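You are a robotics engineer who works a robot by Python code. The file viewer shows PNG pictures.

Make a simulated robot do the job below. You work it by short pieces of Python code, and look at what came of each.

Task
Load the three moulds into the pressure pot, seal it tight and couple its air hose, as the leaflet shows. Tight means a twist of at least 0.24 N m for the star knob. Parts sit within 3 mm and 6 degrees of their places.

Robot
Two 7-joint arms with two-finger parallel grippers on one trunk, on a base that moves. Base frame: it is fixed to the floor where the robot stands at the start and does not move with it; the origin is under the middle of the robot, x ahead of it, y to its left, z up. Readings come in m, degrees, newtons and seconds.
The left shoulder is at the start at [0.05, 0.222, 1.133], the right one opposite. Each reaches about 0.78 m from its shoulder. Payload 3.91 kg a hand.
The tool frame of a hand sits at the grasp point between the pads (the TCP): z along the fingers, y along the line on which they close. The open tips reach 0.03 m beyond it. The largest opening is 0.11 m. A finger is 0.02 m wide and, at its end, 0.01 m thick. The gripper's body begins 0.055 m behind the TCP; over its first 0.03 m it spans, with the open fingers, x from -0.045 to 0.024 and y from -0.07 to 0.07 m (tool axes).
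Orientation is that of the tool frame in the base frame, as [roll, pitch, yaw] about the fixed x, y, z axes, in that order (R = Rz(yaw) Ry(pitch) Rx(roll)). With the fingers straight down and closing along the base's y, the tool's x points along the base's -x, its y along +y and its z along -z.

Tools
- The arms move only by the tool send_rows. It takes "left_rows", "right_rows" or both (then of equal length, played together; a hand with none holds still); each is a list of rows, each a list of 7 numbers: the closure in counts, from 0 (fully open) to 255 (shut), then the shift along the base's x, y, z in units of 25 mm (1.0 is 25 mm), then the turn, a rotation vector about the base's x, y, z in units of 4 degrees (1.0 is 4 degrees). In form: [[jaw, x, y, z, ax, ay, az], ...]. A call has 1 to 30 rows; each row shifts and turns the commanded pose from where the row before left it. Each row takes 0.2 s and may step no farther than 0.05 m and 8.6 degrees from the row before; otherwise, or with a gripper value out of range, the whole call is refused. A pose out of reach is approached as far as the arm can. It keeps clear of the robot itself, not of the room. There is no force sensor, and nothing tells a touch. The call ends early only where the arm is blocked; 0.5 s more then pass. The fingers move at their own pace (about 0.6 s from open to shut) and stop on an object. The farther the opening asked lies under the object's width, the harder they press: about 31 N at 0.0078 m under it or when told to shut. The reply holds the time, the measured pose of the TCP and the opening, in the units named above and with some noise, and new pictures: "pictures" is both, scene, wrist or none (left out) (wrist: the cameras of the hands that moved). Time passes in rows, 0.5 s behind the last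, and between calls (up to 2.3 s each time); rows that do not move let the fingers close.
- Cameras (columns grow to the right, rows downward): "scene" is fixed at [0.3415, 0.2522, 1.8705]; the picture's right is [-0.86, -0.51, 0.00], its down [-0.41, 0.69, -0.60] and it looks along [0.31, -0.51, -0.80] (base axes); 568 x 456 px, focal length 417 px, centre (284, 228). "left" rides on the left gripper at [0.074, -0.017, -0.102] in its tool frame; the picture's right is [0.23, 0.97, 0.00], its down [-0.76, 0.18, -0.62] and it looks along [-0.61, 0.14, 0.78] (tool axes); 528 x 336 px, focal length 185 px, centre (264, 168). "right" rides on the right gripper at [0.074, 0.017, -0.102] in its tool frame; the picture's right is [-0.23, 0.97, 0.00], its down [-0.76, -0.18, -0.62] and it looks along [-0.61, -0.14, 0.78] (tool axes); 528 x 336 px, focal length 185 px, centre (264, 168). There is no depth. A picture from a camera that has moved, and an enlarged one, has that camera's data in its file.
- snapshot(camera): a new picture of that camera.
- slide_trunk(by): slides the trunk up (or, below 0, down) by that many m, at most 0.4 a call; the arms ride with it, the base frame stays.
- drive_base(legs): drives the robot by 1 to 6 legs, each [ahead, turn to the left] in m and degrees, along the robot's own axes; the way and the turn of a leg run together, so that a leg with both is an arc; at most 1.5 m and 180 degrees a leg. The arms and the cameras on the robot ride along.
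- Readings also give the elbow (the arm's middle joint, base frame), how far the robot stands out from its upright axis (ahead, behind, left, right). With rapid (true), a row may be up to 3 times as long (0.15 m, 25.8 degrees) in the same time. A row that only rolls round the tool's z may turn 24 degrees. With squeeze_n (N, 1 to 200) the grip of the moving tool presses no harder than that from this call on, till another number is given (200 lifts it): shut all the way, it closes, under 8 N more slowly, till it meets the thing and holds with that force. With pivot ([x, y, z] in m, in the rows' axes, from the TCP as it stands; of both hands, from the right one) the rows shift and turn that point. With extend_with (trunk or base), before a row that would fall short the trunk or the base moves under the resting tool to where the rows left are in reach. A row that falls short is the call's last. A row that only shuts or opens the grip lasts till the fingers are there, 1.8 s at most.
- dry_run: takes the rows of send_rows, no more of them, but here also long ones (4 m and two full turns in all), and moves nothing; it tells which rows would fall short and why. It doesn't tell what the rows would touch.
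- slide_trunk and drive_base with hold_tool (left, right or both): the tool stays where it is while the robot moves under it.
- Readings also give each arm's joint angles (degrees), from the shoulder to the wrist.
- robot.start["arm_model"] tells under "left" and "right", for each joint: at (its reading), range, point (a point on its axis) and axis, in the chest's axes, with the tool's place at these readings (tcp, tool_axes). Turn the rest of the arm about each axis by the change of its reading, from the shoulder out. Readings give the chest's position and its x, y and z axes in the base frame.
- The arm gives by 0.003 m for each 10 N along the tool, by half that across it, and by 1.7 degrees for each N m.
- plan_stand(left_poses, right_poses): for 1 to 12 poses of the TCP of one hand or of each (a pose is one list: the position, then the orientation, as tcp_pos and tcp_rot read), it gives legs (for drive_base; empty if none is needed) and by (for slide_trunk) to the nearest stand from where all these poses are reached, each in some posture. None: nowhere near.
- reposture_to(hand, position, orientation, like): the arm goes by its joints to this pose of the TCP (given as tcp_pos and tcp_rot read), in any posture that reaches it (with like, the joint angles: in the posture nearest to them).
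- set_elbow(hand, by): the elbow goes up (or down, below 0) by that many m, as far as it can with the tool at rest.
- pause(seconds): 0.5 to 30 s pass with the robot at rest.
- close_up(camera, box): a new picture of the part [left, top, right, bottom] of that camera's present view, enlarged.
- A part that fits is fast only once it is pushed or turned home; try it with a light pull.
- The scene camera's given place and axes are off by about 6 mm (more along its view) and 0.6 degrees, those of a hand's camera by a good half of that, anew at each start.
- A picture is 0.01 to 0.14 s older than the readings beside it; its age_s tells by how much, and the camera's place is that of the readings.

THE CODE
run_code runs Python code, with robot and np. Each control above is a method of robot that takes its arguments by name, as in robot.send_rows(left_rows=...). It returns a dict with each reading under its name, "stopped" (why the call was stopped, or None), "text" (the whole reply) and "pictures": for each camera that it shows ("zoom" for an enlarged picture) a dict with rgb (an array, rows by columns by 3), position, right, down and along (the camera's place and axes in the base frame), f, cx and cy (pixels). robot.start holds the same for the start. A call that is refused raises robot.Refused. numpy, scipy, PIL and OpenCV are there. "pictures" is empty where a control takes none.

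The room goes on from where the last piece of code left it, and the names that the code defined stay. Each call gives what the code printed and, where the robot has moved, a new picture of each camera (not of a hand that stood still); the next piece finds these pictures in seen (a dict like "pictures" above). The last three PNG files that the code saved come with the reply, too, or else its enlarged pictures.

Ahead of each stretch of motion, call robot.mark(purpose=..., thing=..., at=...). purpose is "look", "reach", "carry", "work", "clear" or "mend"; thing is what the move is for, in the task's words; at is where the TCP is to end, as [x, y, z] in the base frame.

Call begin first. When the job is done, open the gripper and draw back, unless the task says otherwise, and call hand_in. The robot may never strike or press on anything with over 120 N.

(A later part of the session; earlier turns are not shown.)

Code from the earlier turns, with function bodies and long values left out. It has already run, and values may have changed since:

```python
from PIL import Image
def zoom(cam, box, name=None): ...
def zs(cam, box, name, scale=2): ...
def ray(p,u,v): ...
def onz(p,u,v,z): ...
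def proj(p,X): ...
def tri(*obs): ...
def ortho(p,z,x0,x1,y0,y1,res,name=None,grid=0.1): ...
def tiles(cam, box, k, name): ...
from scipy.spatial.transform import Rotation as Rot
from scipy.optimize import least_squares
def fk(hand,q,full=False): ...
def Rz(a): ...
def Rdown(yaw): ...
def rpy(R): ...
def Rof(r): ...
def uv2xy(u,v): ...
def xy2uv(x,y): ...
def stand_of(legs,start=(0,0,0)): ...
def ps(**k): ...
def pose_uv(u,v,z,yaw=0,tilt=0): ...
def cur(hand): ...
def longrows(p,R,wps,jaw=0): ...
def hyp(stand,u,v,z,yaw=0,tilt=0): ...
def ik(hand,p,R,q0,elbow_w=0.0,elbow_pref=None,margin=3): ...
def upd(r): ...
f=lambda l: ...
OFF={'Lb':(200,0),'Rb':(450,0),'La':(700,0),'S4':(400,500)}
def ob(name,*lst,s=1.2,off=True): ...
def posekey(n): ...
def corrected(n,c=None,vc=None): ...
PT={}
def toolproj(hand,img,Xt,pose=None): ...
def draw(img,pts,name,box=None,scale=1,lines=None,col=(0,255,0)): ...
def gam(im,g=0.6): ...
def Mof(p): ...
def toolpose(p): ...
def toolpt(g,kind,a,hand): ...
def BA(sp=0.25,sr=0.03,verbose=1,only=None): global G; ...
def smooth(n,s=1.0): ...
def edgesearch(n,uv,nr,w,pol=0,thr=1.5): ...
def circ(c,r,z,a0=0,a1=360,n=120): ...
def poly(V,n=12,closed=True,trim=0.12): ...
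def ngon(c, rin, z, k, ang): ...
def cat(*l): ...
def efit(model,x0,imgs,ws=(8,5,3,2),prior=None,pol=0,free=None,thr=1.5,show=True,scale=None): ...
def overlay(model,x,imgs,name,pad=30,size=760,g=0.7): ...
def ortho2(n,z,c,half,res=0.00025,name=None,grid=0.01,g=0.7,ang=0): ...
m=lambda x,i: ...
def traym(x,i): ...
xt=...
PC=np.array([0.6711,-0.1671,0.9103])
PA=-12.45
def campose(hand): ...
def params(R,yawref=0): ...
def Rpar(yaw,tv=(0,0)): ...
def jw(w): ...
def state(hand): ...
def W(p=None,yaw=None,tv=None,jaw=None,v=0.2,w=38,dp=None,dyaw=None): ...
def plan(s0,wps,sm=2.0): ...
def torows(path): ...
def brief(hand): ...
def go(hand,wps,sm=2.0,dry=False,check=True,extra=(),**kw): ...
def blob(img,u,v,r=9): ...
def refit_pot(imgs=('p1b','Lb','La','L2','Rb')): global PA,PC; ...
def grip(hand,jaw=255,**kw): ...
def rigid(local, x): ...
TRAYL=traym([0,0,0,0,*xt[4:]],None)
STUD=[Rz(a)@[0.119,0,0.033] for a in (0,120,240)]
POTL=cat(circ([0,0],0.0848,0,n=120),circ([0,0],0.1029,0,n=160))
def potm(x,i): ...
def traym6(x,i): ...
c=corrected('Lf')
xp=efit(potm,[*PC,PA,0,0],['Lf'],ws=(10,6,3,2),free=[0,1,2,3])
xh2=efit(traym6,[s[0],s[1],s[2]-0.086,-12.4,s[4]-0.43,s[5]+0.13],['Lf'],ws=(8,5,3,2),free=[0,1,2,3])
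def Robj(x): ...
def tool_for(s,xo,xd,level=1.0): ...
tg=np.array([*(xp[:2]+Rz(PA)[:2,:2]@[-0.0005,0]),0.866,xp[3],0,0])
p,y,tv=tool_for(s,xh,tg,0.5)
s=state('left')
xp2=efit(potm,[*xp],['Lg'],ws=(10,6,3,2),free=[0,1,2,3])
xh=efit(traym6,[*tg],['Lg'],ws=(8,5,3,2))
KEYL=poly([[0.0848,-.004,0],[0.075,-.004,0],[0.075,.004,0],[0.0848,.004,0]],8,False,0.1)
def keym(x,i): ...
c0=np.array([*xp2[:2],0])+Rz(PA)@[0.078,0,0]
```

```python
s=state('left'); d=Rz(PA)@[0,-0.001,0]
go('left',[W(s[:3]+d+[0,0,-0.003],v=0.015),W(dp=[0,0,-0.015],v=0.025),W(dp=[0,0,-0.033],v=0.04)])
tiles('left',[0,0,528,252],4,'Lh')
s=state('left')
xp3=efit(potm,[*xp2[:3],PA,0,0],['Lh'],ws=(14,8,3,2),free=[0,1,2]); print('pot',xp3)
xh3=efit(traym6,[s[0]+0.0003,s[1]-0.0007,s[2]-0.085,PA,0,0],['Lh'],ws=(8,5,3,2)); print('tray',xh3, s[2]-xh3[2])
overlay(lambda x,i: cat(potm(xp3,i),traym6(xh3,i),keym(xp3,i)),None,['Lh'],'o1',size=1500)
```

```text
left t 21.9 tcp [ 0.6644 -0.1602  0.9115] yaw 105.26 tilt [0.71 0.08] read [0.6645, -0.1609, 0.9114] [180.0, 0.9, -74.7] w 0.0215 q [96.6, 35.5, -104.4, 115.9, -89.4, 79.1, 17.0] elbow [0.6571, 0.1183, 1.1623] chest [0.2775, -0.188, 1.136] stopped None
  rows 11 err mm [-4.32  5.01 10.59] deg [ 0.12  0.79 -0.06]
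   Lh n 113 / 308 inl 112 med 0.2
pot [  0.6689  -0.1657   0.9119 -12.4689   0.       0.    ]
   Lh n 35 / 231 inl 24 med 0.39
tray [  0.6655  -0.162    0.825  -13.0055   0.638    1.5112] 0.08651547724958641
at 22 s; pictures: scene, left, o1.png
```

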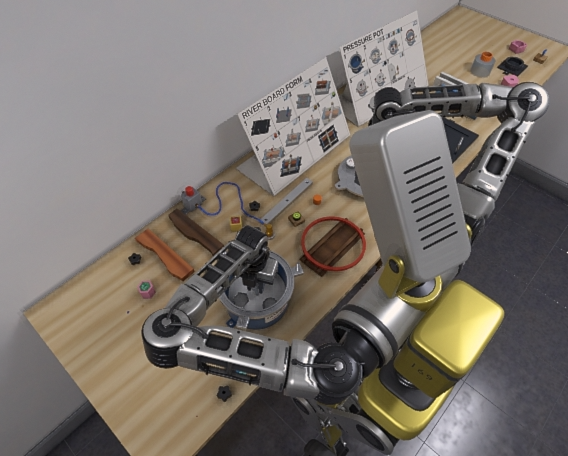

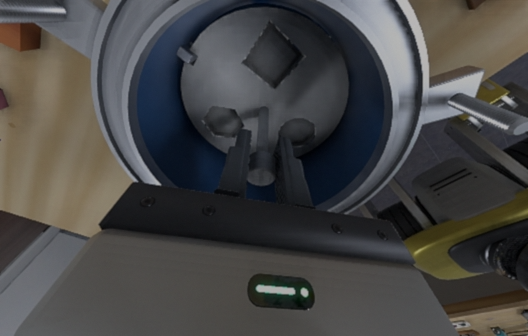

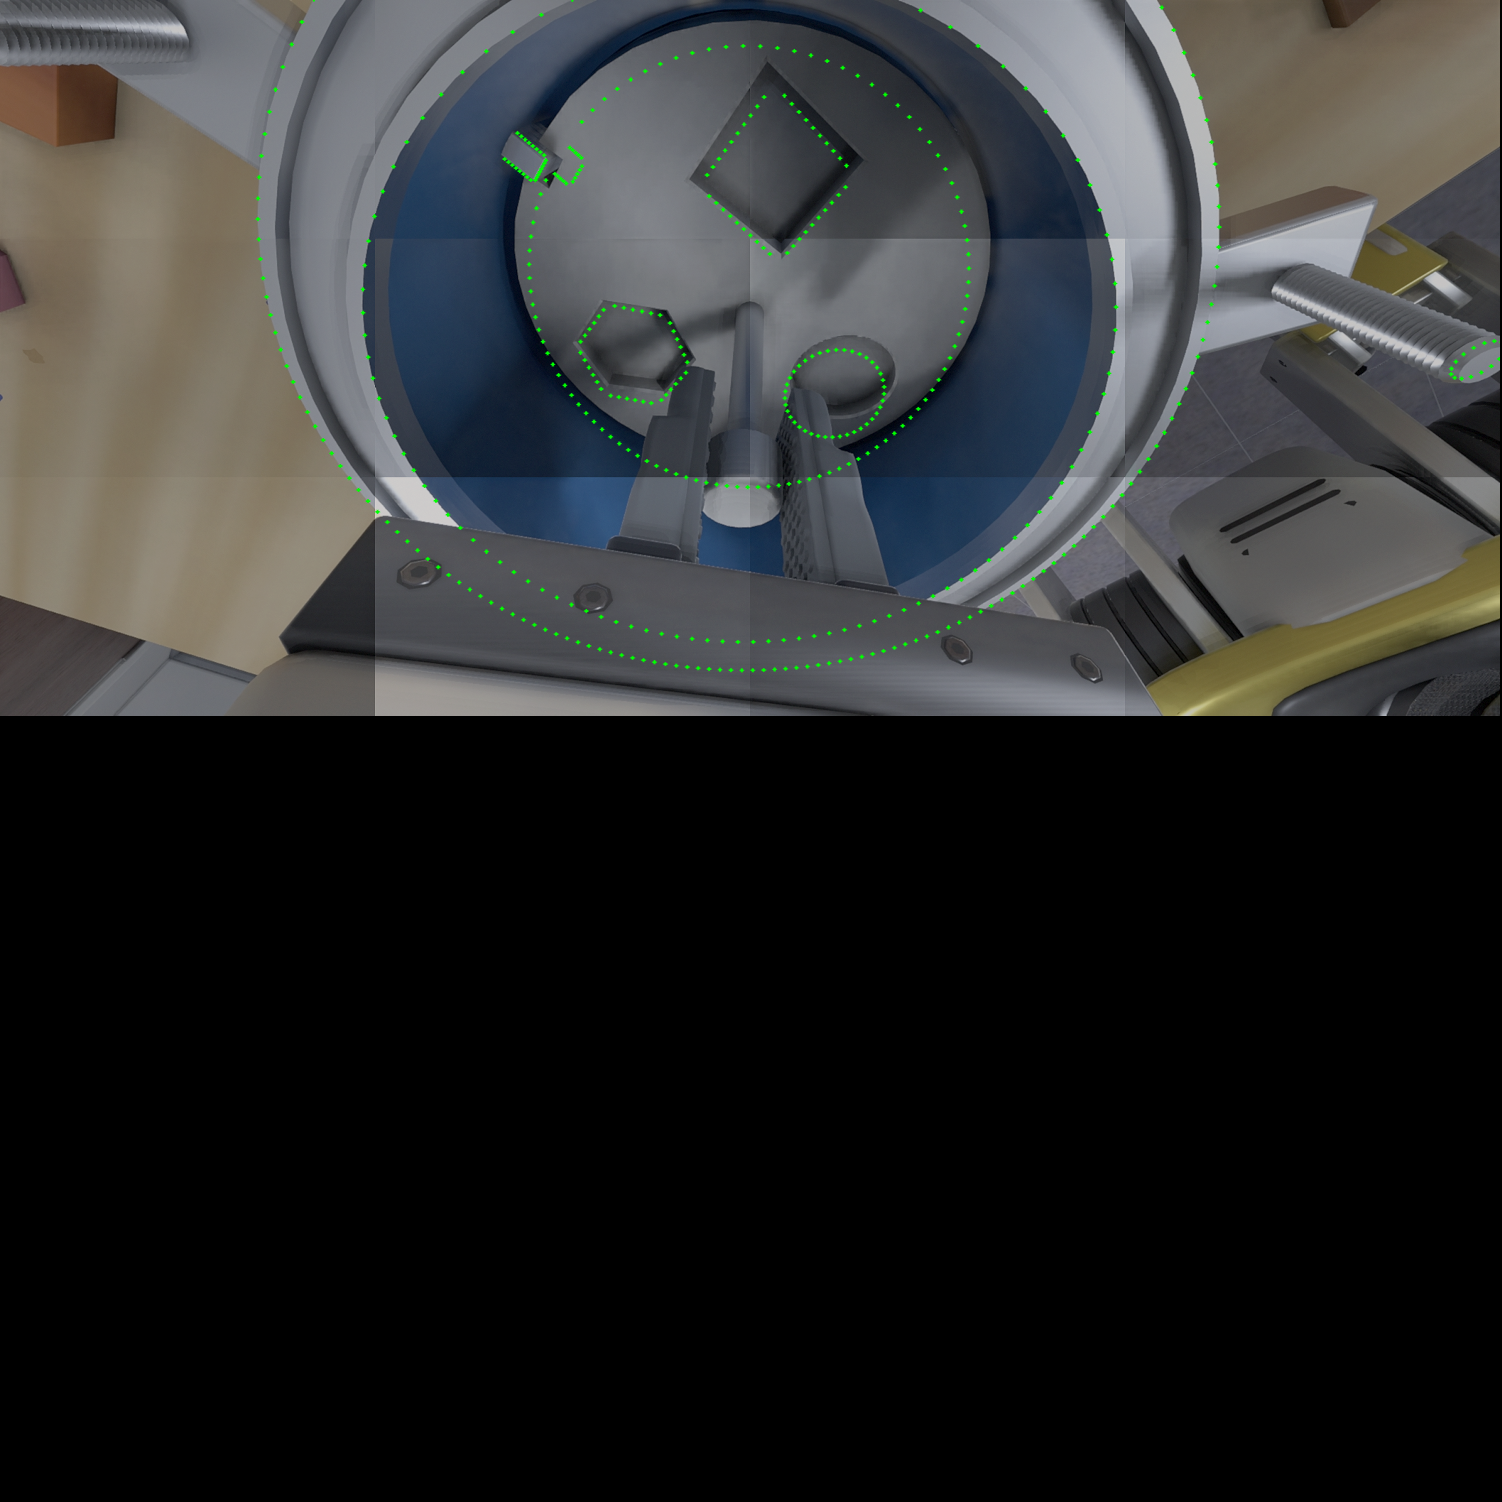

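```python
c=corrected('Lh'); sc=2112/1500
sq=[(768,61),(866,160),(781,256),(689,179)]
def pnp(img,local,uv,x0,free=range(6)):
    x0=np.array(x0,float); free=list(free); c=corrected(img)
    def f(y):
        x=x0.copy(); x[free]=y; return (proj(c,np.array(local)@Robj(x).T+x[:3])-np.array(uv)).ravel()
    s=least_squares(f,x0[free]); x0[free]=s.x; print('pnp res',np.abs(s.fun).max().round(1)); return x0
h=0.0188
loc=[[.024+h,-.04157-h,0],[.024-h,-.04157-h,0],[.024-h,-.04157+h,0],[.024+h,-.04157+h,0],[0.074,0.005,0]]
x=pnp('Lh',loc,np.array(sq+[(549,188)])*sc,[*PC[:2],0.84,PA,0,0],range(4)); print(x)
xh3=efit(traym6,x,['Lh'],ws=(12,8,5,3,2),thr=0.8); print('tray',xh3, s[2]-xh3[2])
overlay(lambda x,i: cat(traym6(xh3,i),keym(xp3,i)),None,['Lh'],'o1',size=1100,pad=80,g=0.55)
zs('scene',[208,235,312,335],'tmp')
```

```text
pnp res 6.8
[  0.6671  -0.1666   0.8367 -10.6861   0.       0.    ]
   Lh n 89 / 231 inl 64 med 0.49
tray [  0.6673  -0.1672   0.8371 -10.2665  -3.3906  -1.9566] 0.07438359903768299
at 22 s; pictures: o1.png, tmp.png
```

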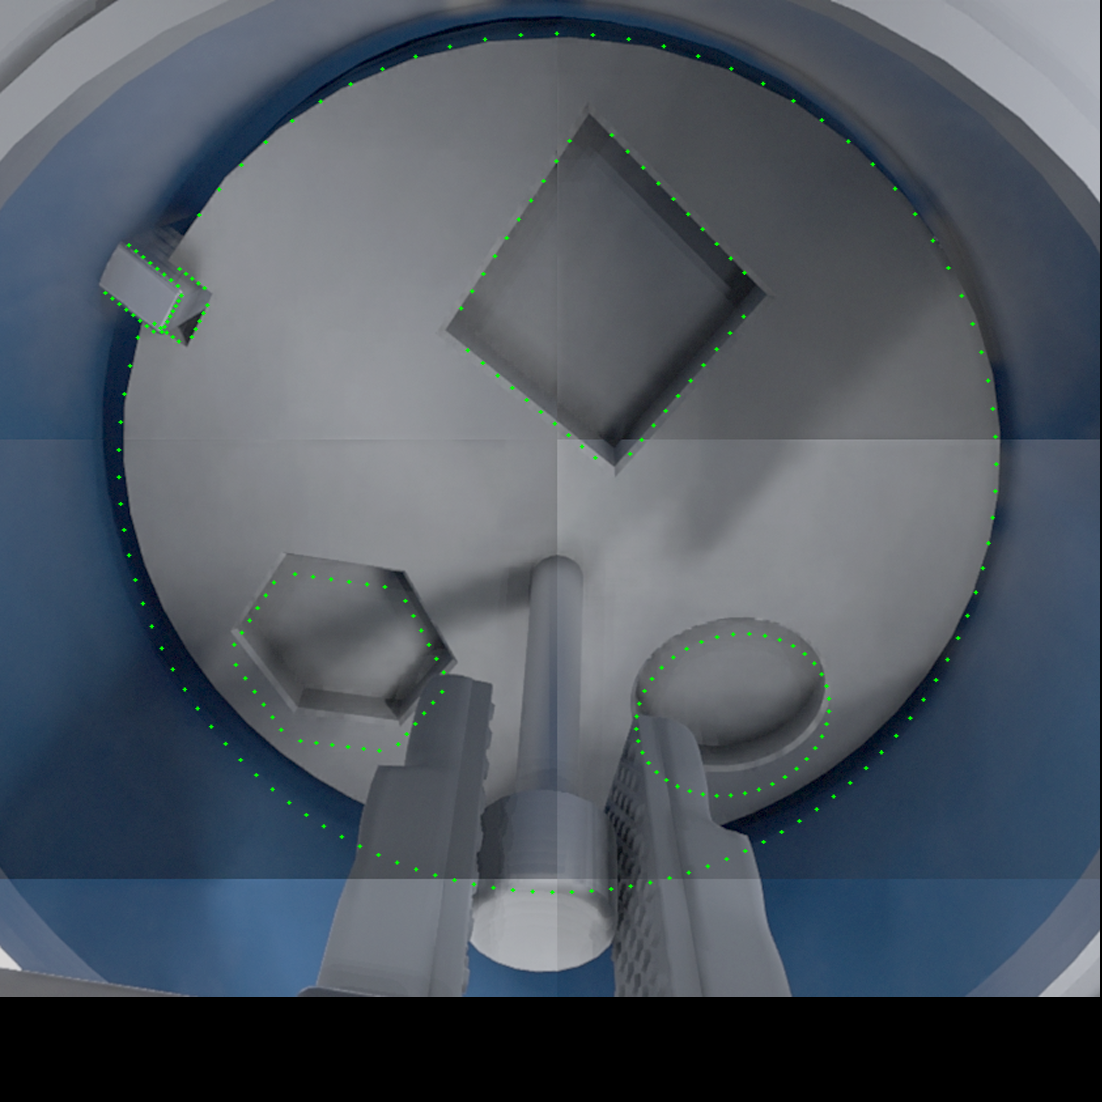

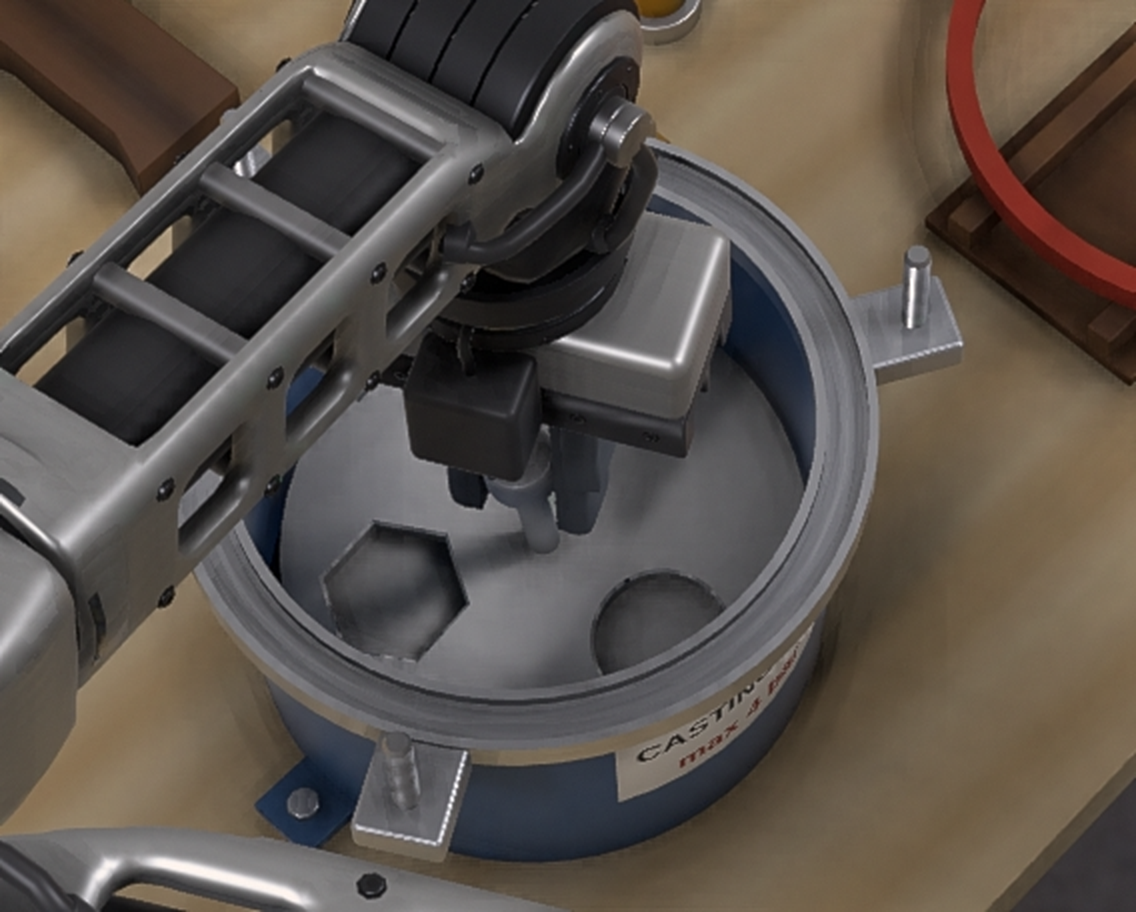

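```python
hx=ngon([.024,.04157],0.0203,0,6,0)
print(hx, proj(corrected('Lh'),hx@Robj(xh3).T+xh3[:3])/sc)
uvh=np.array([(604,299),(668,310),(696,359),(657,396),(611,389),(574,345)])
pr=proj(corrected('Lh'),hx@Robj(xh3).T+xh3[:3])/sc
idx=[np.argmin(np.linalg.norm(pr-u,axis=1)) for u in uvh]
x=pnp('Lh',loc+[[0.074,-0.005,0]]+list(hx[idx]),np.vstack([sq,[(549,188),(563,161)],uvh])*sc,xh3); print(x)
xh3=efit(traym6,x,['Lh'],ws=(5,3,2),thr=0.8); print('tray',xh3, s[2]-xh3[2])
overlay(lambda x,i: cat(traym6(xh3,i),keym(xp3,i)),None,['Lh','tmp'],'o1',size=800,pad=50,g=0.55)
print('rel pot',Rz(-PA)@(xh3[:3]-xp3[:3]),'tilt in pot axes',Rz(-PA)@[*xh3[4:],0],'post top',xh3[:3]+Robj(xh3)@[0,0,0.087],'tcp',s[:3])
```

```text
[[0.0443 0.0533 0.    ]
 [0.024  0.065  0.    ]
 [0.0037 0.0533 0.    ]
 [0.0037 0.0298 0.    ]
 [0.024  0.0181 0.    ]
 [0.0443 0.0298 0.    ]] [[568.8318 354.7189]
 [602.6887 402.9968]
 [661.2254 410.218 ]
 [693.9434 371.2044]
 [665.5238 317.7999]
 [598.3721 308.3041]]
pnp res 9.4
[  0.6675  -0.1674   0.8301 -10.5802  -8.7094  -5.6942]
   Lh n 118 / 231 inl 95 med 0.39
tray [  0.6677  -0.168    0.8319 -10.483  -10.414   -4.7957] 0.07957756802949645
rel pot [-0.0007 -0.0026 -0.08  ] tilt in pot axes [-9.1329 -6.9311  0.    ] post top [ 0.6605 -0.1523  0.9172] tcp [ 0.6644 -0.1602  0.9115]
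at 22 s; pictures: o1.png
```

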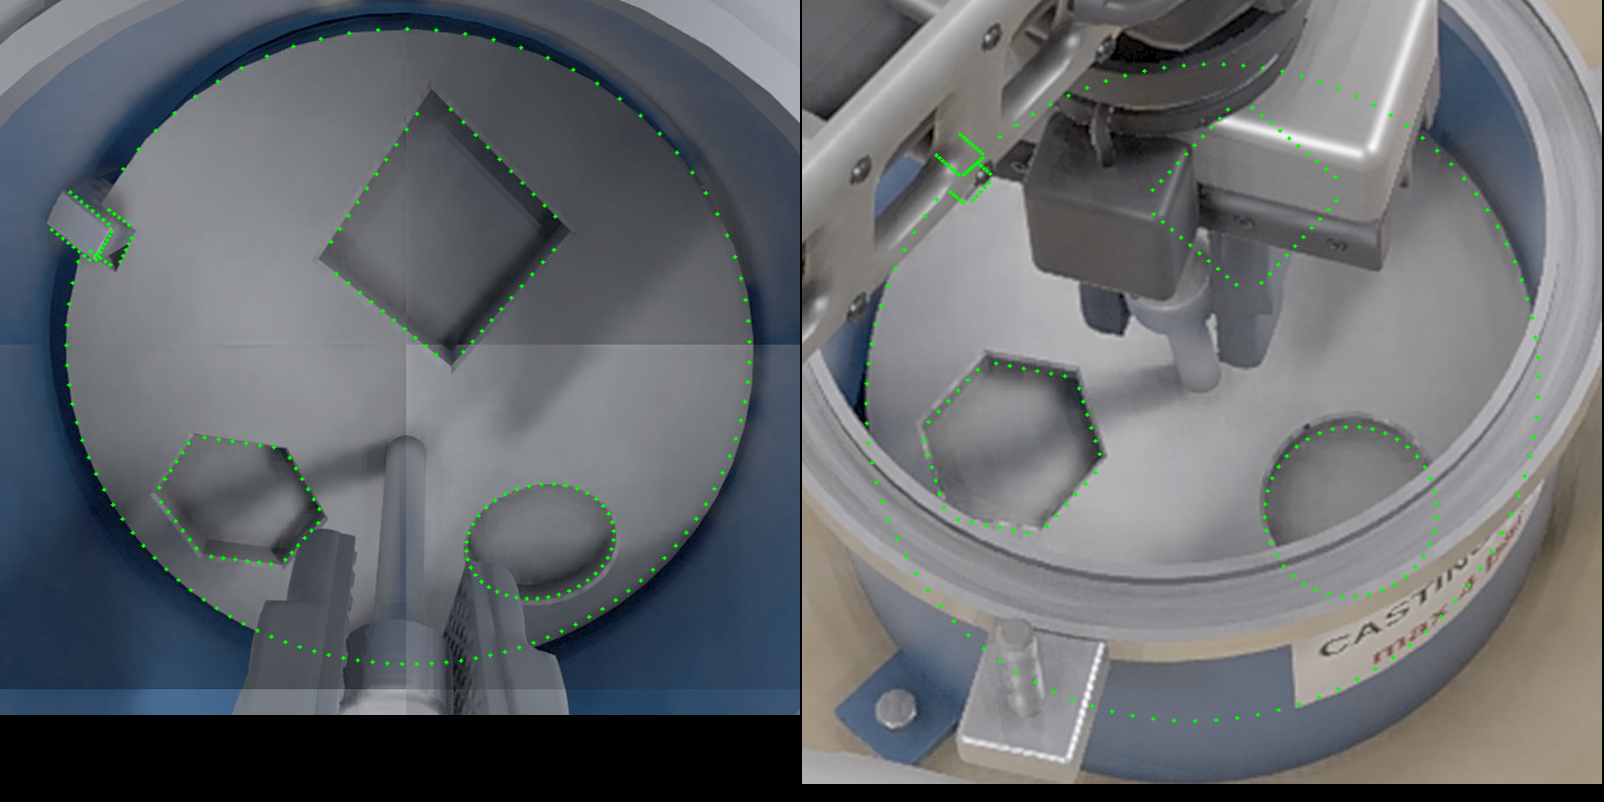

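```python
robot.mark(purpose='mend',thing='tray',at=[0.67,-0.166,0.905])
go('left',[W(dp=[-0.003,0.004,0.0135],v=0.03)])
tiles('left',[132,0,396,252],4,'Li')
s=state('left')
xh4=efit(traym6,xh3+[0,0,0.003,0,0,0],['Li'],ws=(14,10,6,3,2),thr=0.8); print('tray',xh4, s[2]-xh4[2])
overlay(lambda x,i: cat(traym6(xh4,i),keym(xp3,i)),None,['Li'],'o1',size=1000,pad=80,g=0.55)
```

```text
left t 23.3 tcp [ 0.6654 -0.1612  0.9134] yaw 105.23 tilt [0.14 0.16] read [0.6634, -0.1621, 0.9145] [-180.0, 0.3, -74.9] w 0.0214 q [97.0, 36.1, -103.9, 116.6, -89.2, 79.0, 17.2] elbow [0.6568, 0.1219, 1.1637] chest [0.2803, -0.1893, 1.1343] stopped None
  rows 5 err mm [  3.99  -4.99 -11.62] deg [-0.03 -0.57  0.08]
   Li n 123 / 231 inl 99 med 0.3
tray [  0.668   -0.1679   0.8341 -10.3272  -9.6099  -3.5326] 0.07926103208834678
at 23 s; pictures: scene, o1.png
```

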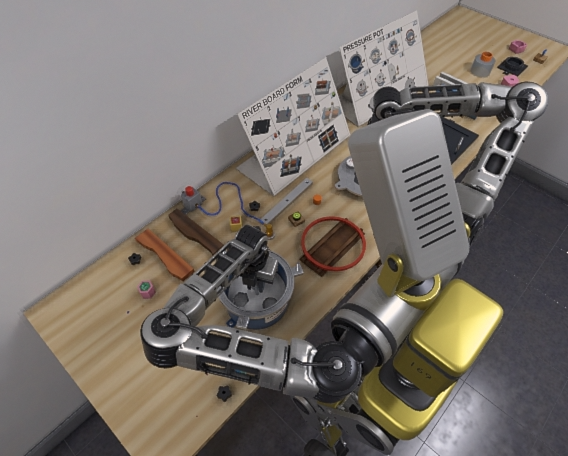

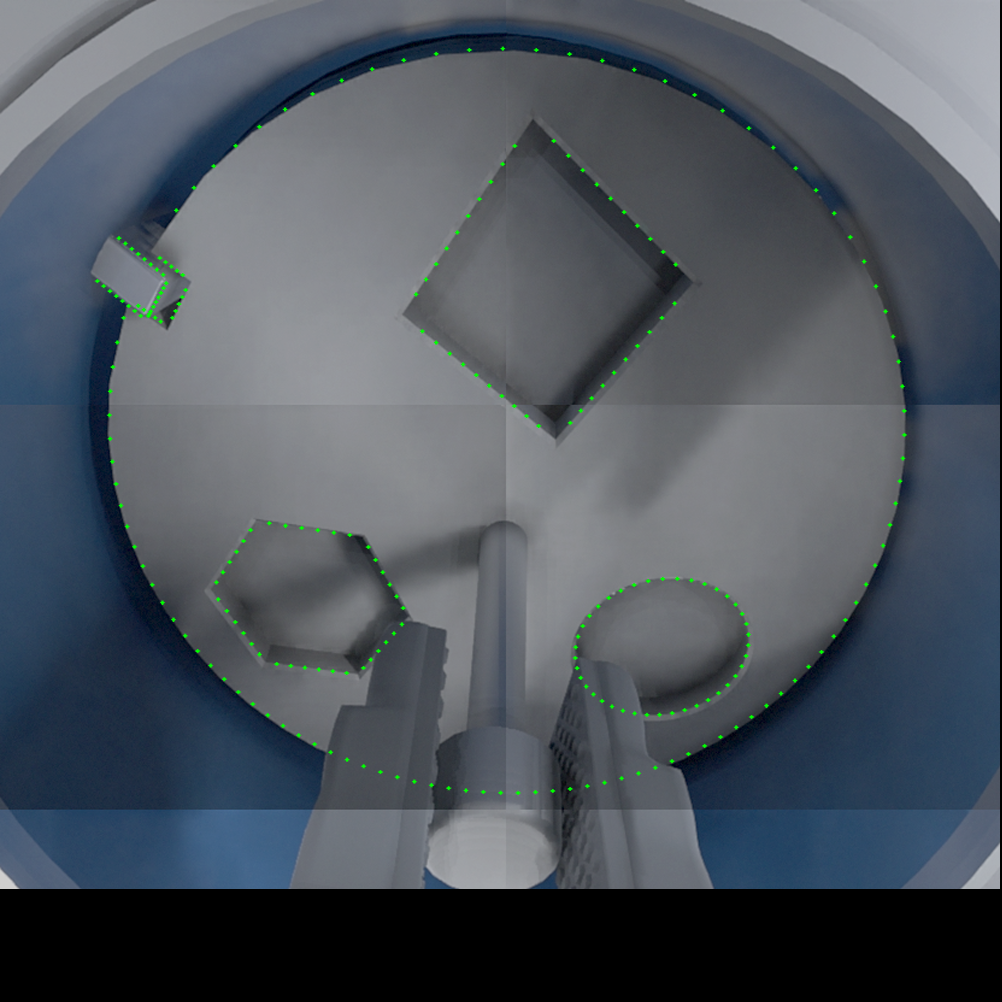

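```python
tiles('left',[0,0,528,252],4,'Li')
def potfit(img,x0=None,ws=(14,8,3,2)):
    m=lambda x,i: rigid(POTL,x)
    return efit(m,[*PC,PA,0,0] if x0 is None else x0,[img],ws=ws,free=[0,1,2])
xp4=potfit('Li'); print(xp4)
tg=np.array([*(xp4[:2]+Rz(PA)[:2,:2]@[-0.0005,0]),0.830,PA,0,0])
p,y,tv=tool_for(s,xh4,tg,1.0); print(p,y,tv)
pm,ym,tvm=tool_for(s,xh4,(tg+xh4)/2+[0,0,0.001,0,0,0],1.0)
go('left',[W(pm,ym,tvm,v=0.03,w=10),W(p,y,tv,v=0.03,w=10)])
tiles('left',[0,0,528,252],4,'Lj')
s=state('left'); xp5=potfit('Lj'); print(xp5)
xh5=efit(traym6,tg,['Lj'],ws=(14,10,6,3,2),thr=0.8); print('tray',xh5, s[2]-xh5[2])
overlay(lambda x,i: cat(traym6(xh5,i),keym(xp5,i)),None,['Lj'],'o1',size=1000,pad=80,g=0.55)
```

```text
Li n 13 / 280 inl 11 med 0.57
[  0.6692  -0.1676   0.9124 -12.4689   0.       0.    ]
[ 0.6708 -0.1742  0.9093] 103.09580087218974 [9.8837 3.3307]
left t 25.2 tcp [ 0.6686 -0.1678  0.9195] yaw 103.27 tilt [10.21  3.11] read [0.6675, -0.1682, 0.9191] [179.3, 10.9, -76.9] w 0.0214 q [97.7, 27.4, -104.7, 107.8, -83.4, 87.8, 14.0] elbow [0.6692, 0.0783, 1.166] chest [0.2799, -0.1869, 1.1352] stopped None
  rows 8 err mm [-2.26  6.41 10.25] deg [ 0.17  0.33 -0.22]
   Lj n 153 / 280 inl 149 med 0.16
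[  0.6696  -0.1658   0.9127 -12.4689   0.       0.    ]
   Lj n 135 / 231 inl 110 med 0.17
tray [  0.6685  -0.1684   0.841  -10.4074  -6.0779  -1.4365] 0.07855923156065003
at 25 s; pictures: scene, left, o1.png
```

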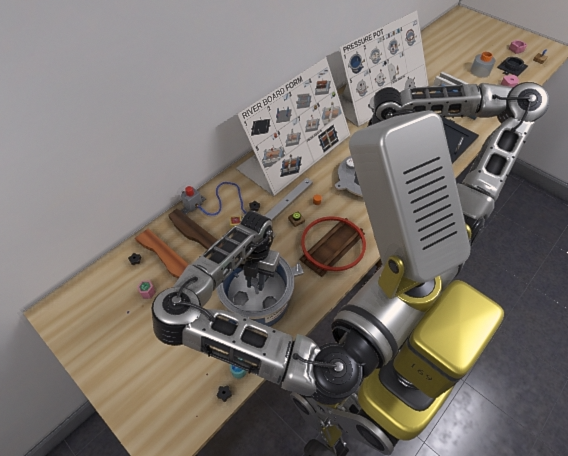

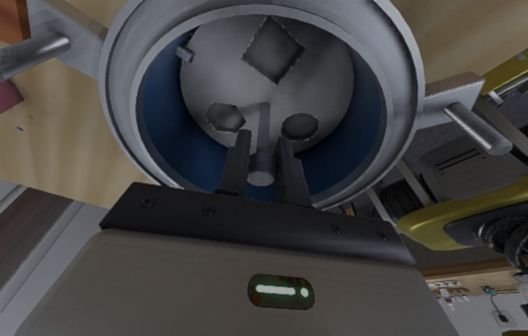

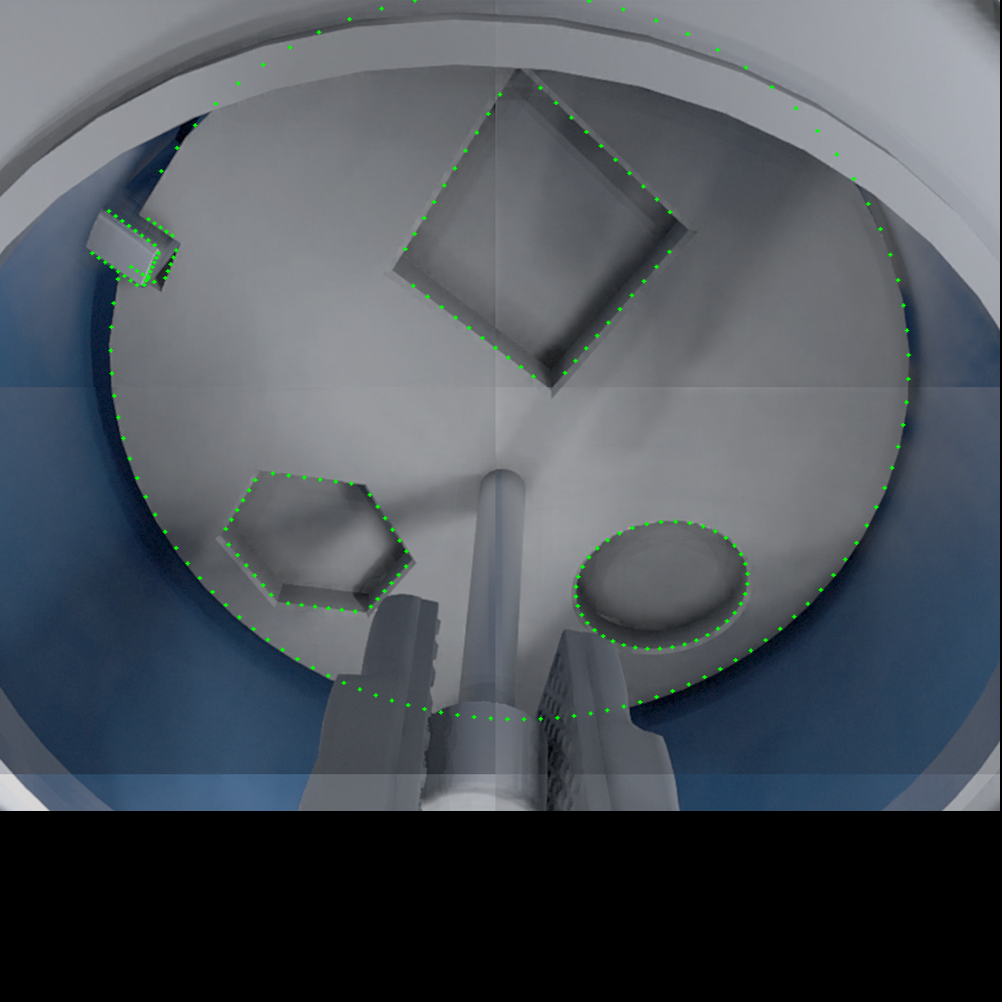

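```python
go('left',[W(dp=[-0.00226-0.0003,0.00641+0.0028,0.01025+0.0015],v=0.03)])
tiles('left',[0,0,528,252],4,'Lk')
s=state('left'); xp6=potfit('Lk',xp5); print(xp6)
xh6=efit(traym6,xh5+[0,0.002,0.001,0,0,0],['Lk'],ws=(16,12,8,5,3,2),thr=0.8); print('tray',xh6, s[2]-xh6[2], 'rel',Rz(-PA)@(xh6[:3]-xp6[:3]))
overlay(lambda x,i: cat(traym6(xh6,i),keym(xp6,i)),None,['Lk'],'o1',size=1000,pad=80,g=0.55)
```

```text
left t 27.0 tcp [ 0.6681 -0.1664  0.9199] yaw 102.61 tilt [9.6  3.03] read [0.6672, -0.1665, 0.9215] [179.1, 10.0, -77.4] w 0.0212 q [99.6, 28.6, -105.4, 109.5, -82.2, 86.6, 13.5] elbow [0.6663, 0.0836, 1.1716] chest [0.2798, -0.1893, 1.1314] stopped None
  rows 5 err mm [  2.06  -7.87 -11.38] deg [-0.66 -0.61 -0.08]
   Lk n 144 / 280 inl 141 med 0.22
[  0.6698  -0.1663   0.9109 -12.4689   0.       0.    ]
   Lk n 136 / 231 inl 107 med 0.16
tray [  0.6677  -0.1673   0.8414 -10.9338  -6.3012  -1.2504] 0.07848935397570822 rel [-0.0018 -0.0014 -0.0696]
at 27 s; pictures: scene, o1.png
```

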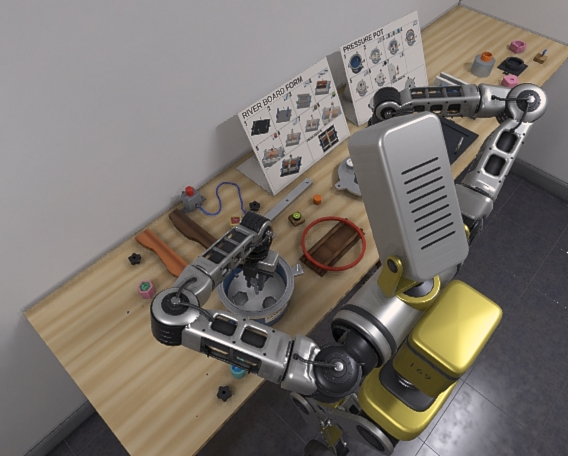

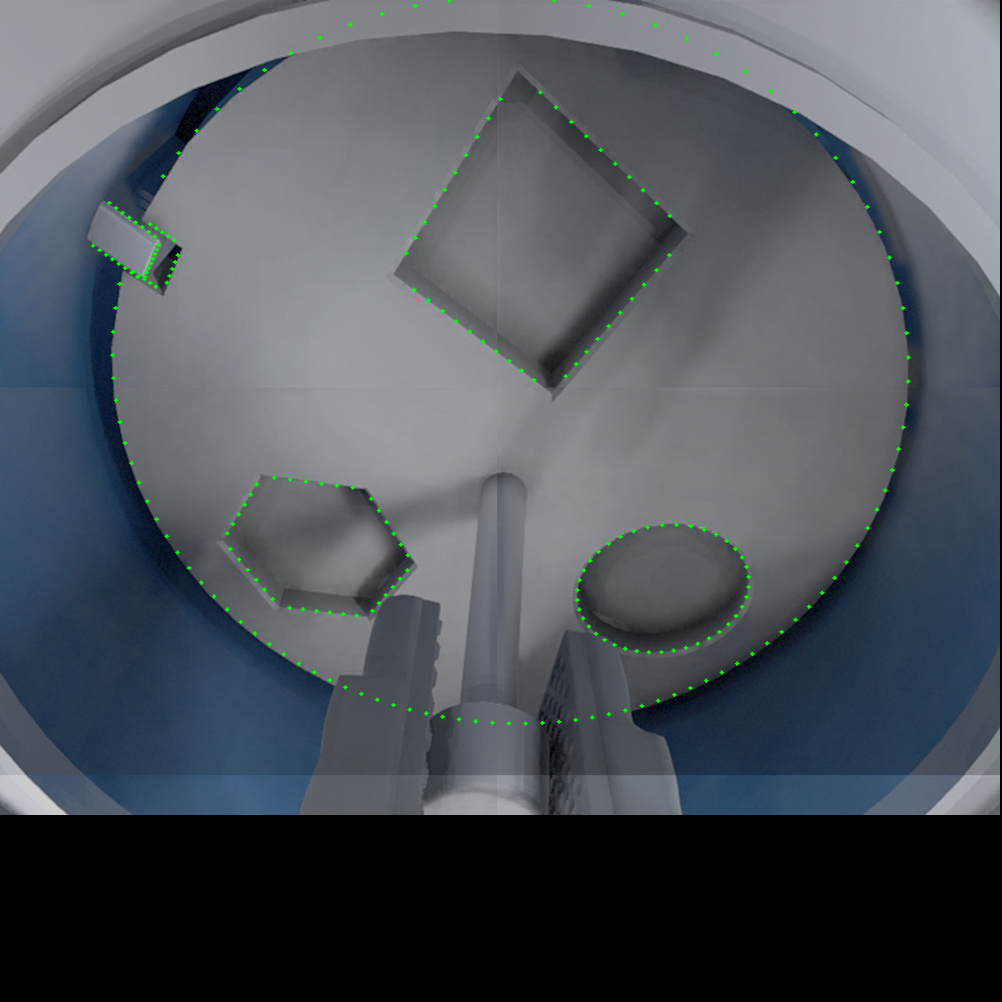

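```python
tg=np.array([*(xp6[:2]+Rz(PA)[:2,:2]@[-0.0005,0.0002]),0.8445,PA,0,0])
t1=tg.copy(); t1[2]=0.8425; t1[4:6]=xh6[4:6]*0.85
pm,ym,tvm=tool_for(s,xh6,t1,1.0); p,y,tv=tool_for(s,xh6,tg,1.0); print(p,y,tv)
go('left',[W(pm,ym,tvm,v=0.01,w=5),W(p,y,tv,v=0.02,w=8)])
tiles('left',[0,0,528,252],4,'Ll')
s=state('left'); xp7=potfit('Ll',xp6); print(xp7)
xh7=efit(traym6,tg,['Ll'],ws=(16,12,8,5,3,2),thr=0.8); print('tray',xh7, s[2]-xh7[2], 'rel',Rz(-PA)@(xh7[:3]-xp7[:3]))
overlay(lambda x,i: cat(traym6(xh7,i),keym(xp7,i)),None,['Ll'],'o1',size=1000,pad=80,g=0.55)
```

```text
[ 0.6711 -0.1738  0.9226] 101.13541796539161 [16.0085  3.8637]
left t 29.0 tcp [ 0.6705 -0.1733  0.9232] yaw 101.51 tilt [16.03  3.78] read [0.6684, -0.1729, 0.9247] [179.4, 16.4, -78.8] w 0.0212 q [99.9, 22.9, -106.3, 104.2, -79.8, 91.8, 12.3] elbow [0.6712, 0.0551, 1.1745] chest [0.2798, -0.1895, 1.1314] stopped None
  rows 8 err mm [-0.59  0.52  0.58] deg [ 0.38  0.02 -0.08]
   Ll n 168 / 280 inl 159 med 0.21
[  0.6701  -0.1663   0.9118 -12.4689   0.       0.    ]
   Ll n 129 / 231 inl 113 med 0.25
tray [  0.669   -0.1656   0.8454 -12.1092  -0.0929  -0.263 ] 0.07774531449280864 rel [-0.0012  0.0004 -0.0664]
at 29 s; pictures: scene, left, o1.png
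```

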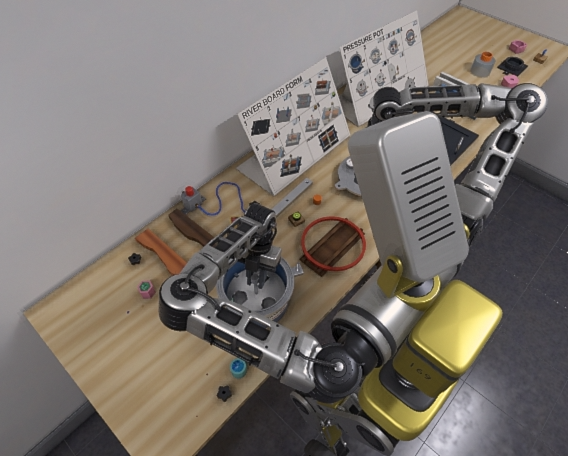

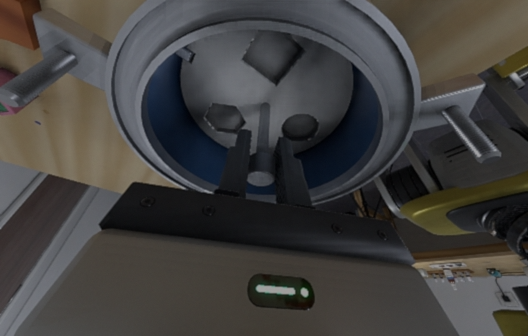

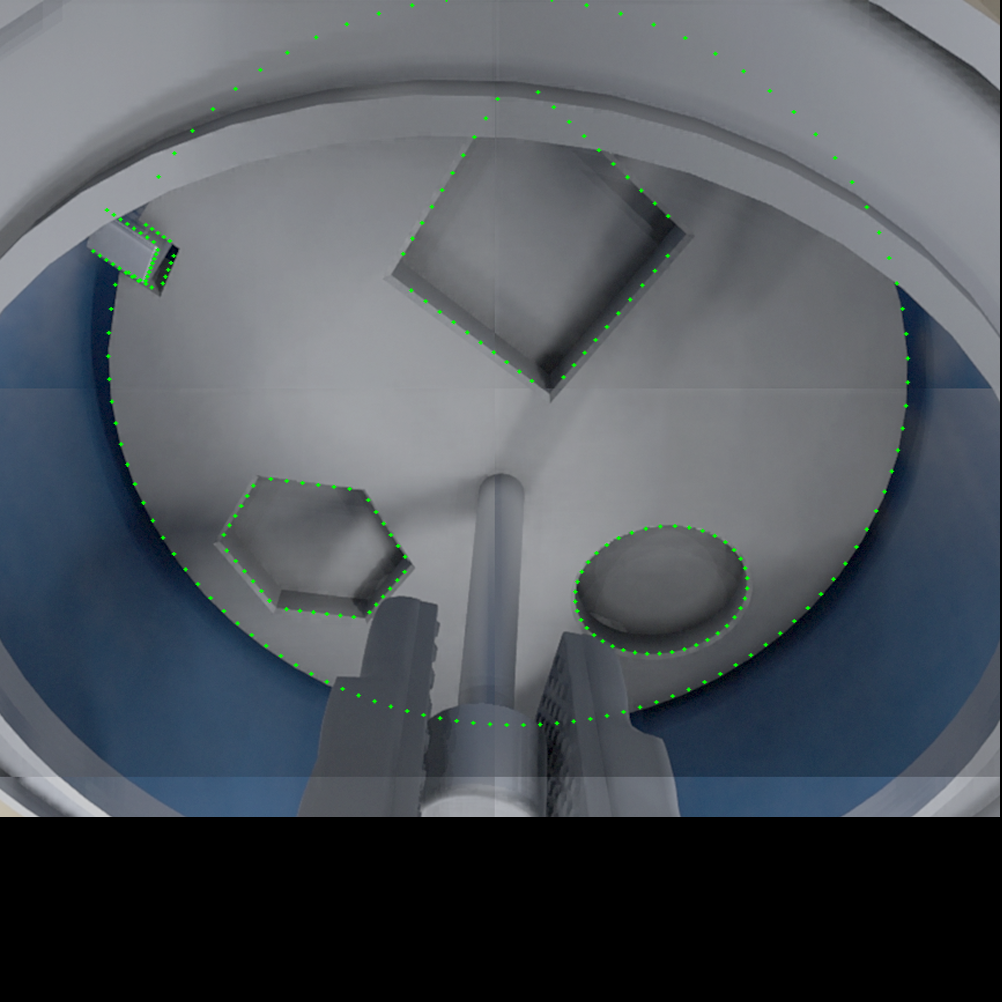

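```python
def traymeas(n,xp0,xh0):
    tiles('left',[0,0,528,252],4,n)
    s=state('left'); xp=potfit(n,xp0,ws=(20,14,8,3,2))
    xh=efit(traym6,xh0,[n],ws=(16,12,8,5,3,2),thr=0.8); rel=Rz(-PA)@(xh[:3]-xp[:3])
    print('pot',xp[:3],'tray',xh,'rel',rel*1000,'notch v',1000*(rel[1]+0.078*np.radians(xh[3]-PA)))
    overlay(lambda x,i: cat(traym6(xh,i),keym(xp,i)),None,[n],'o1',size=900,pad=80,g=0.55)
    return s,xp,xh
tg=np.array([*(xp7[:2]+Rz(PA)[:2,:2]@[-0.0005,-0.0003]),0.8335,PA,0,0])
p,y,tv=tool_for(s,xh7,tg,0.0)
go('left',[W([p[0],p[1],s[2]-0.001],y,tv,v=0.008,w=5),W(p,v=0.02)])
s,xp8,xh8=traymeas('Lm',xp7,tg)
```

```text
left t 30.3 tcp [ 0.6718 -0.1728  0.9116] yaw 101.17 tilt [16.22  3.88] read [0.6711, -0.1724, 0.9116] [179.4, 16.7, -79.0] w 0.0212 q [98.6, 22.5, -107.1, 103.4, -81.1, 91.0, 11.9] elbow [0.6687, 0.0527, 1.165] chest [0.2796, -0.1891, 1.1314] stopped None
  rows 6 err mm [0.8  1.43 0.32] deg [0.01 0.17 0.2 ]
   Lm n 133 / 280 inl 126 med 0.29
   Lm n 120 / 231 inl 102 med 0.21
pot [ 0.6702 -0.1656  0.9122] tray [  0.67    -0.1646   0.8339 -12.5799   0.2958   0.0984] rel [ -0.4409   1.0063 -78.3674] notch v 0.8553207039252095
at 30 s; pictures: scene, left, o1.png
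```

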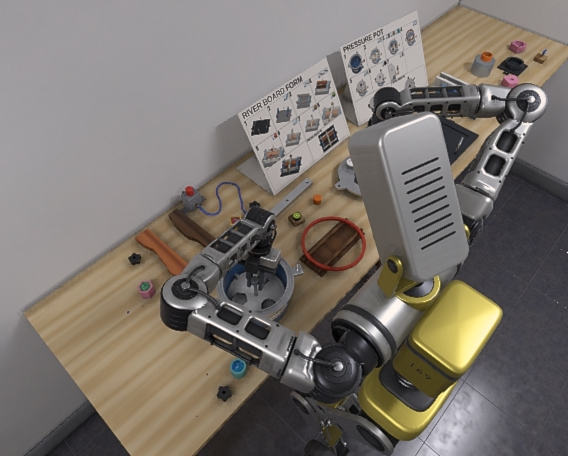

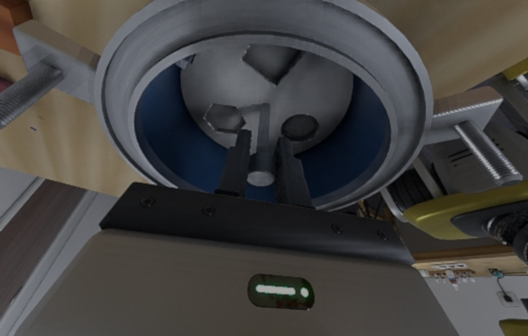

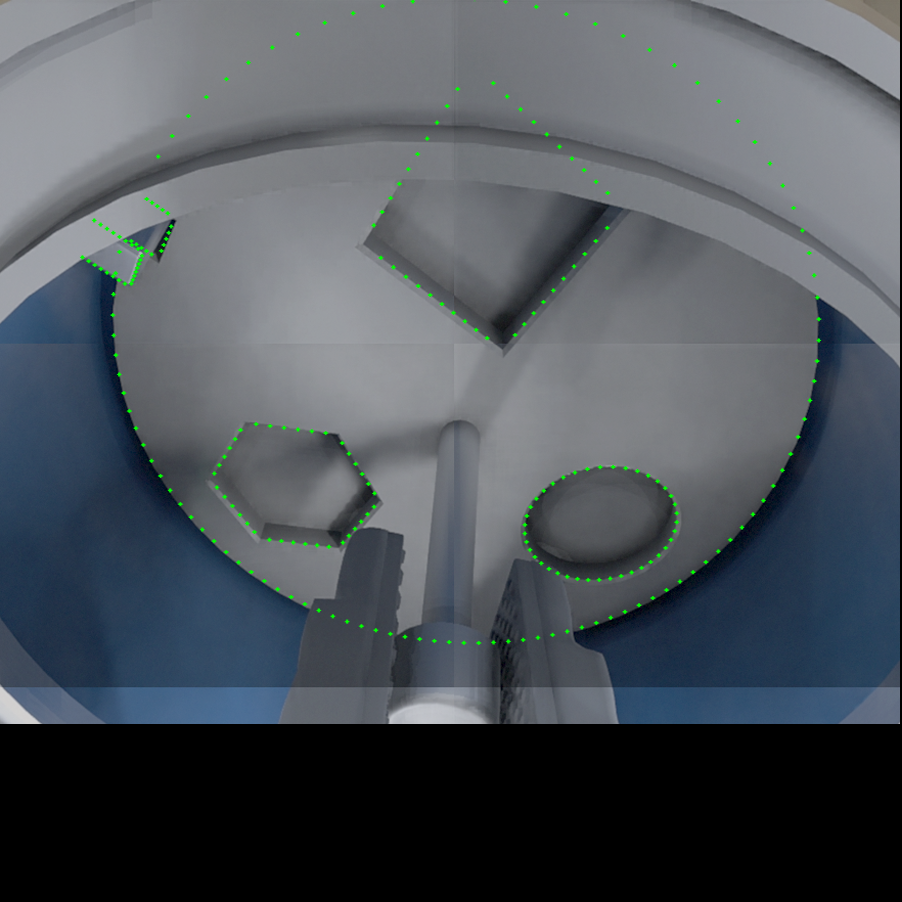

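```python
robot.mark(purpose='carry',thing='tray',at=[0.6715,-0.174,0.895])
d=Rz(PA)@[0,-0.0011,0]
go('left',[W(dp=d+[0,0,-0.002],v=0.01),W(dp=[0,0,-0.0145],v=0.02)])
s,xp9,xh9=traymeas('Ln',xp8,xh8+[0,-0.001,-0.016,0,0,0])
```

```text
left t 31.9 tcp [ 0.672  -0.1754  0.8958] yaw 101.27 tilt [15.93  3.76] read [0.67, -0.1743, 0.8959] [179.4, 16.4, -78.9] w 0.0212 q [96.9, 22.0, -108.1, 103.0, -82.9, 89.4, 12.3] elbow [0.6719, 0.0532, 1.1583] chest [0.2797, -0.1893, 1.1315] stopped None
  rows 7 err mm [ 0.37 -1.58  0.73] deg [ 0.11 -0.3  -0.11]
   Ln n 126 / 280 inl 116 med 0.41
   Ln n 103 / 231 inl 81 med 0.39
pot [ 0.6703 -0.1666  0.9121] tray [  0.6702  -0.1678   0.8183 -12.7761   0.9369   0.1532] rel [  0.155  -1.196 -93.86 ] notch v -1.614119353403802
at 32 s; pictures: scene, left, o1.png
```

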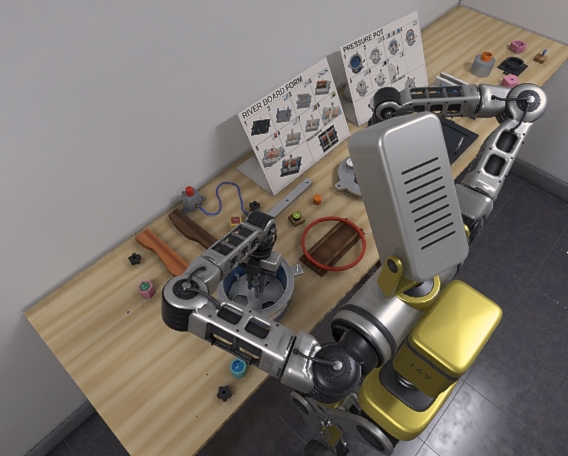

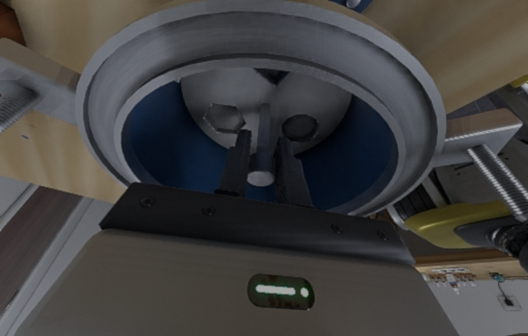

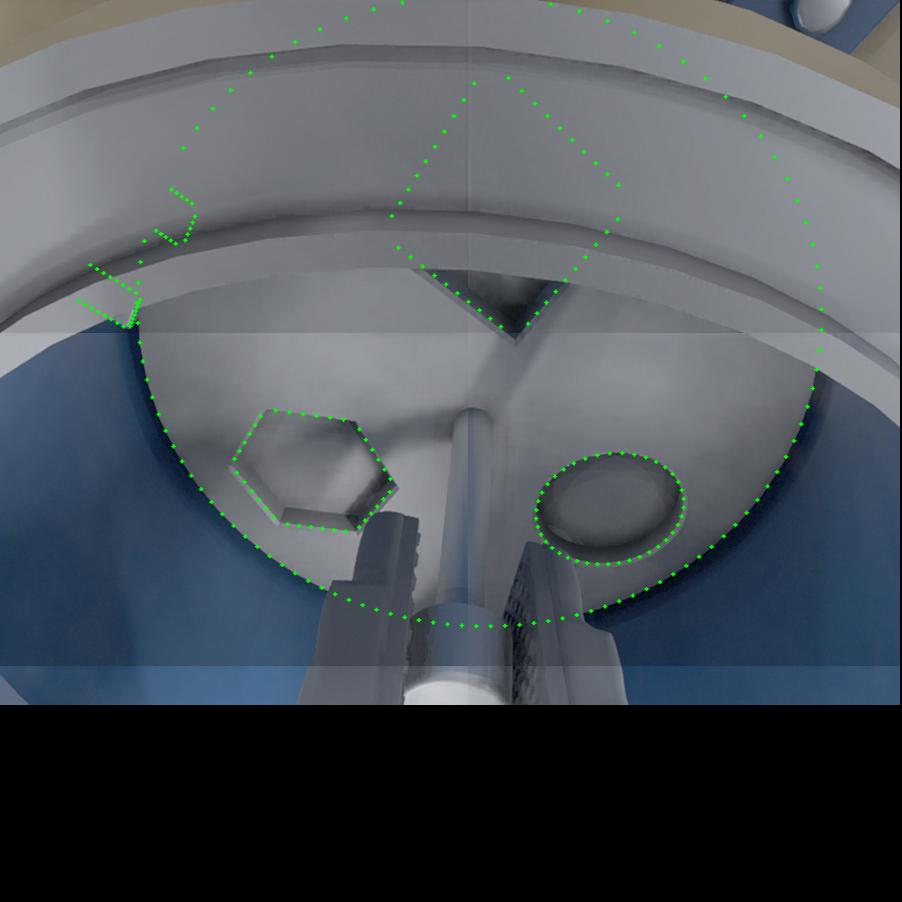

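```python
m=lambda x,i: circ(x[:2],x[2],x[3],n=60)
xc=efit(m,[*PT['cyl'][:2],0.019,0.839],['p2','L1','p2b'],ws=(8,5,3,2)); print('cyl',xc)
overlay(m,xc,['p2','L1'],'o1',size=500)
def hexm(x,i): return poly(ngon(x[:2],x[2],x[3],6,x[4]),10)
def sqm(x,i): return poly(ngon(x[:2],x[2],x[3],4,x[4]),12)
c=corrected('p6'); V=np.array([onz(c,u,v,0.84) for u,v in [(388,571),(497,570),(538,650),(468,737),(357,740),(318,658)]]); ch=V.mean(0); d=(V[0]+V[1])/2-ch; print(ch,np.linalg.norm(d),np.degrees(np.arctan2(d[1],d[0])))
xx=efit(hexm,[*ch[:2],np.linalg.norm(d),0.84,np.degrees(np.arctan2(d[1],d[0]))],['p6','Ld','Lf'],ws=(8,5,3,2)); print('hex',xx)
overlay(hexm,xx,['p6','Ld','Lf','Le'],'o2',size=450)
c=corrected('p3'); V=np.array([onz(c,u,v,0.84) for u,v in [(178,437),(309,426),(320,531),(187,543)]]); ch=V.mean(0); d=(V[0]+V[1])/2-ch; print(ch,np.linalg.norm(d),np.degrees(np.arctan2(d[1],d[0])))
xs=efit(sqm,[*ch[:2],np.linalg.norm(d),0.84,np.degrees(np.arctan2(d[1],d[0]))],['p3','La','Lb','Fl0'],ws=(8,5,3,2)); print('sq',xs)
overlay(sqm,xs,['p3','La','Lb','Fl0'],'o3',size=450)
```

```text
p2 n 40 / 60 inl 39 med 0.3
   L1 n 41 / 60 inl 40 med 0.17
   p2b n 38 / 60 inl 27 med 0.53
cyl [0.6014 0.0252 0.0198 0.8373]
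[ 0.9498 -0.0258  0.84  ] 0.018859485040156835 -57.23070967945769
   p6 n 33 / 60 inl 32 med 0.4
   Ld n 30 / 60 inl 23 med 0.56
   Lf n 34 / 60 inl 32 med 0.36
hex [  0.9518  -0.0265   0.0188   0.8372 -57.882 ]
Traceback (most recent call last):
  File "code46", line 9, in <module>
    overlay(hexm,xx,['p6','Ld','Lf','Le'],'o2',size=450)
    ~~~~~~~^^^^^^^^^^^^^^^^^^^^^^^^^^^^^^^^^^^^^^^^^^^^^
  File "code24", line 62, in overlay
    c=np.zeros((size+2,size+2,3),np.uint8); c[:im.shape[0],:im.shape[1]]=im; out.append(c)
                                            ~^^^^^^^^^^^^^^^^^^^^^^^^^^^
ValueError: could not broadcast input array from shape (450,3520,3) into shape (450,452,3)
at 32 s; pictures: o1.png
```

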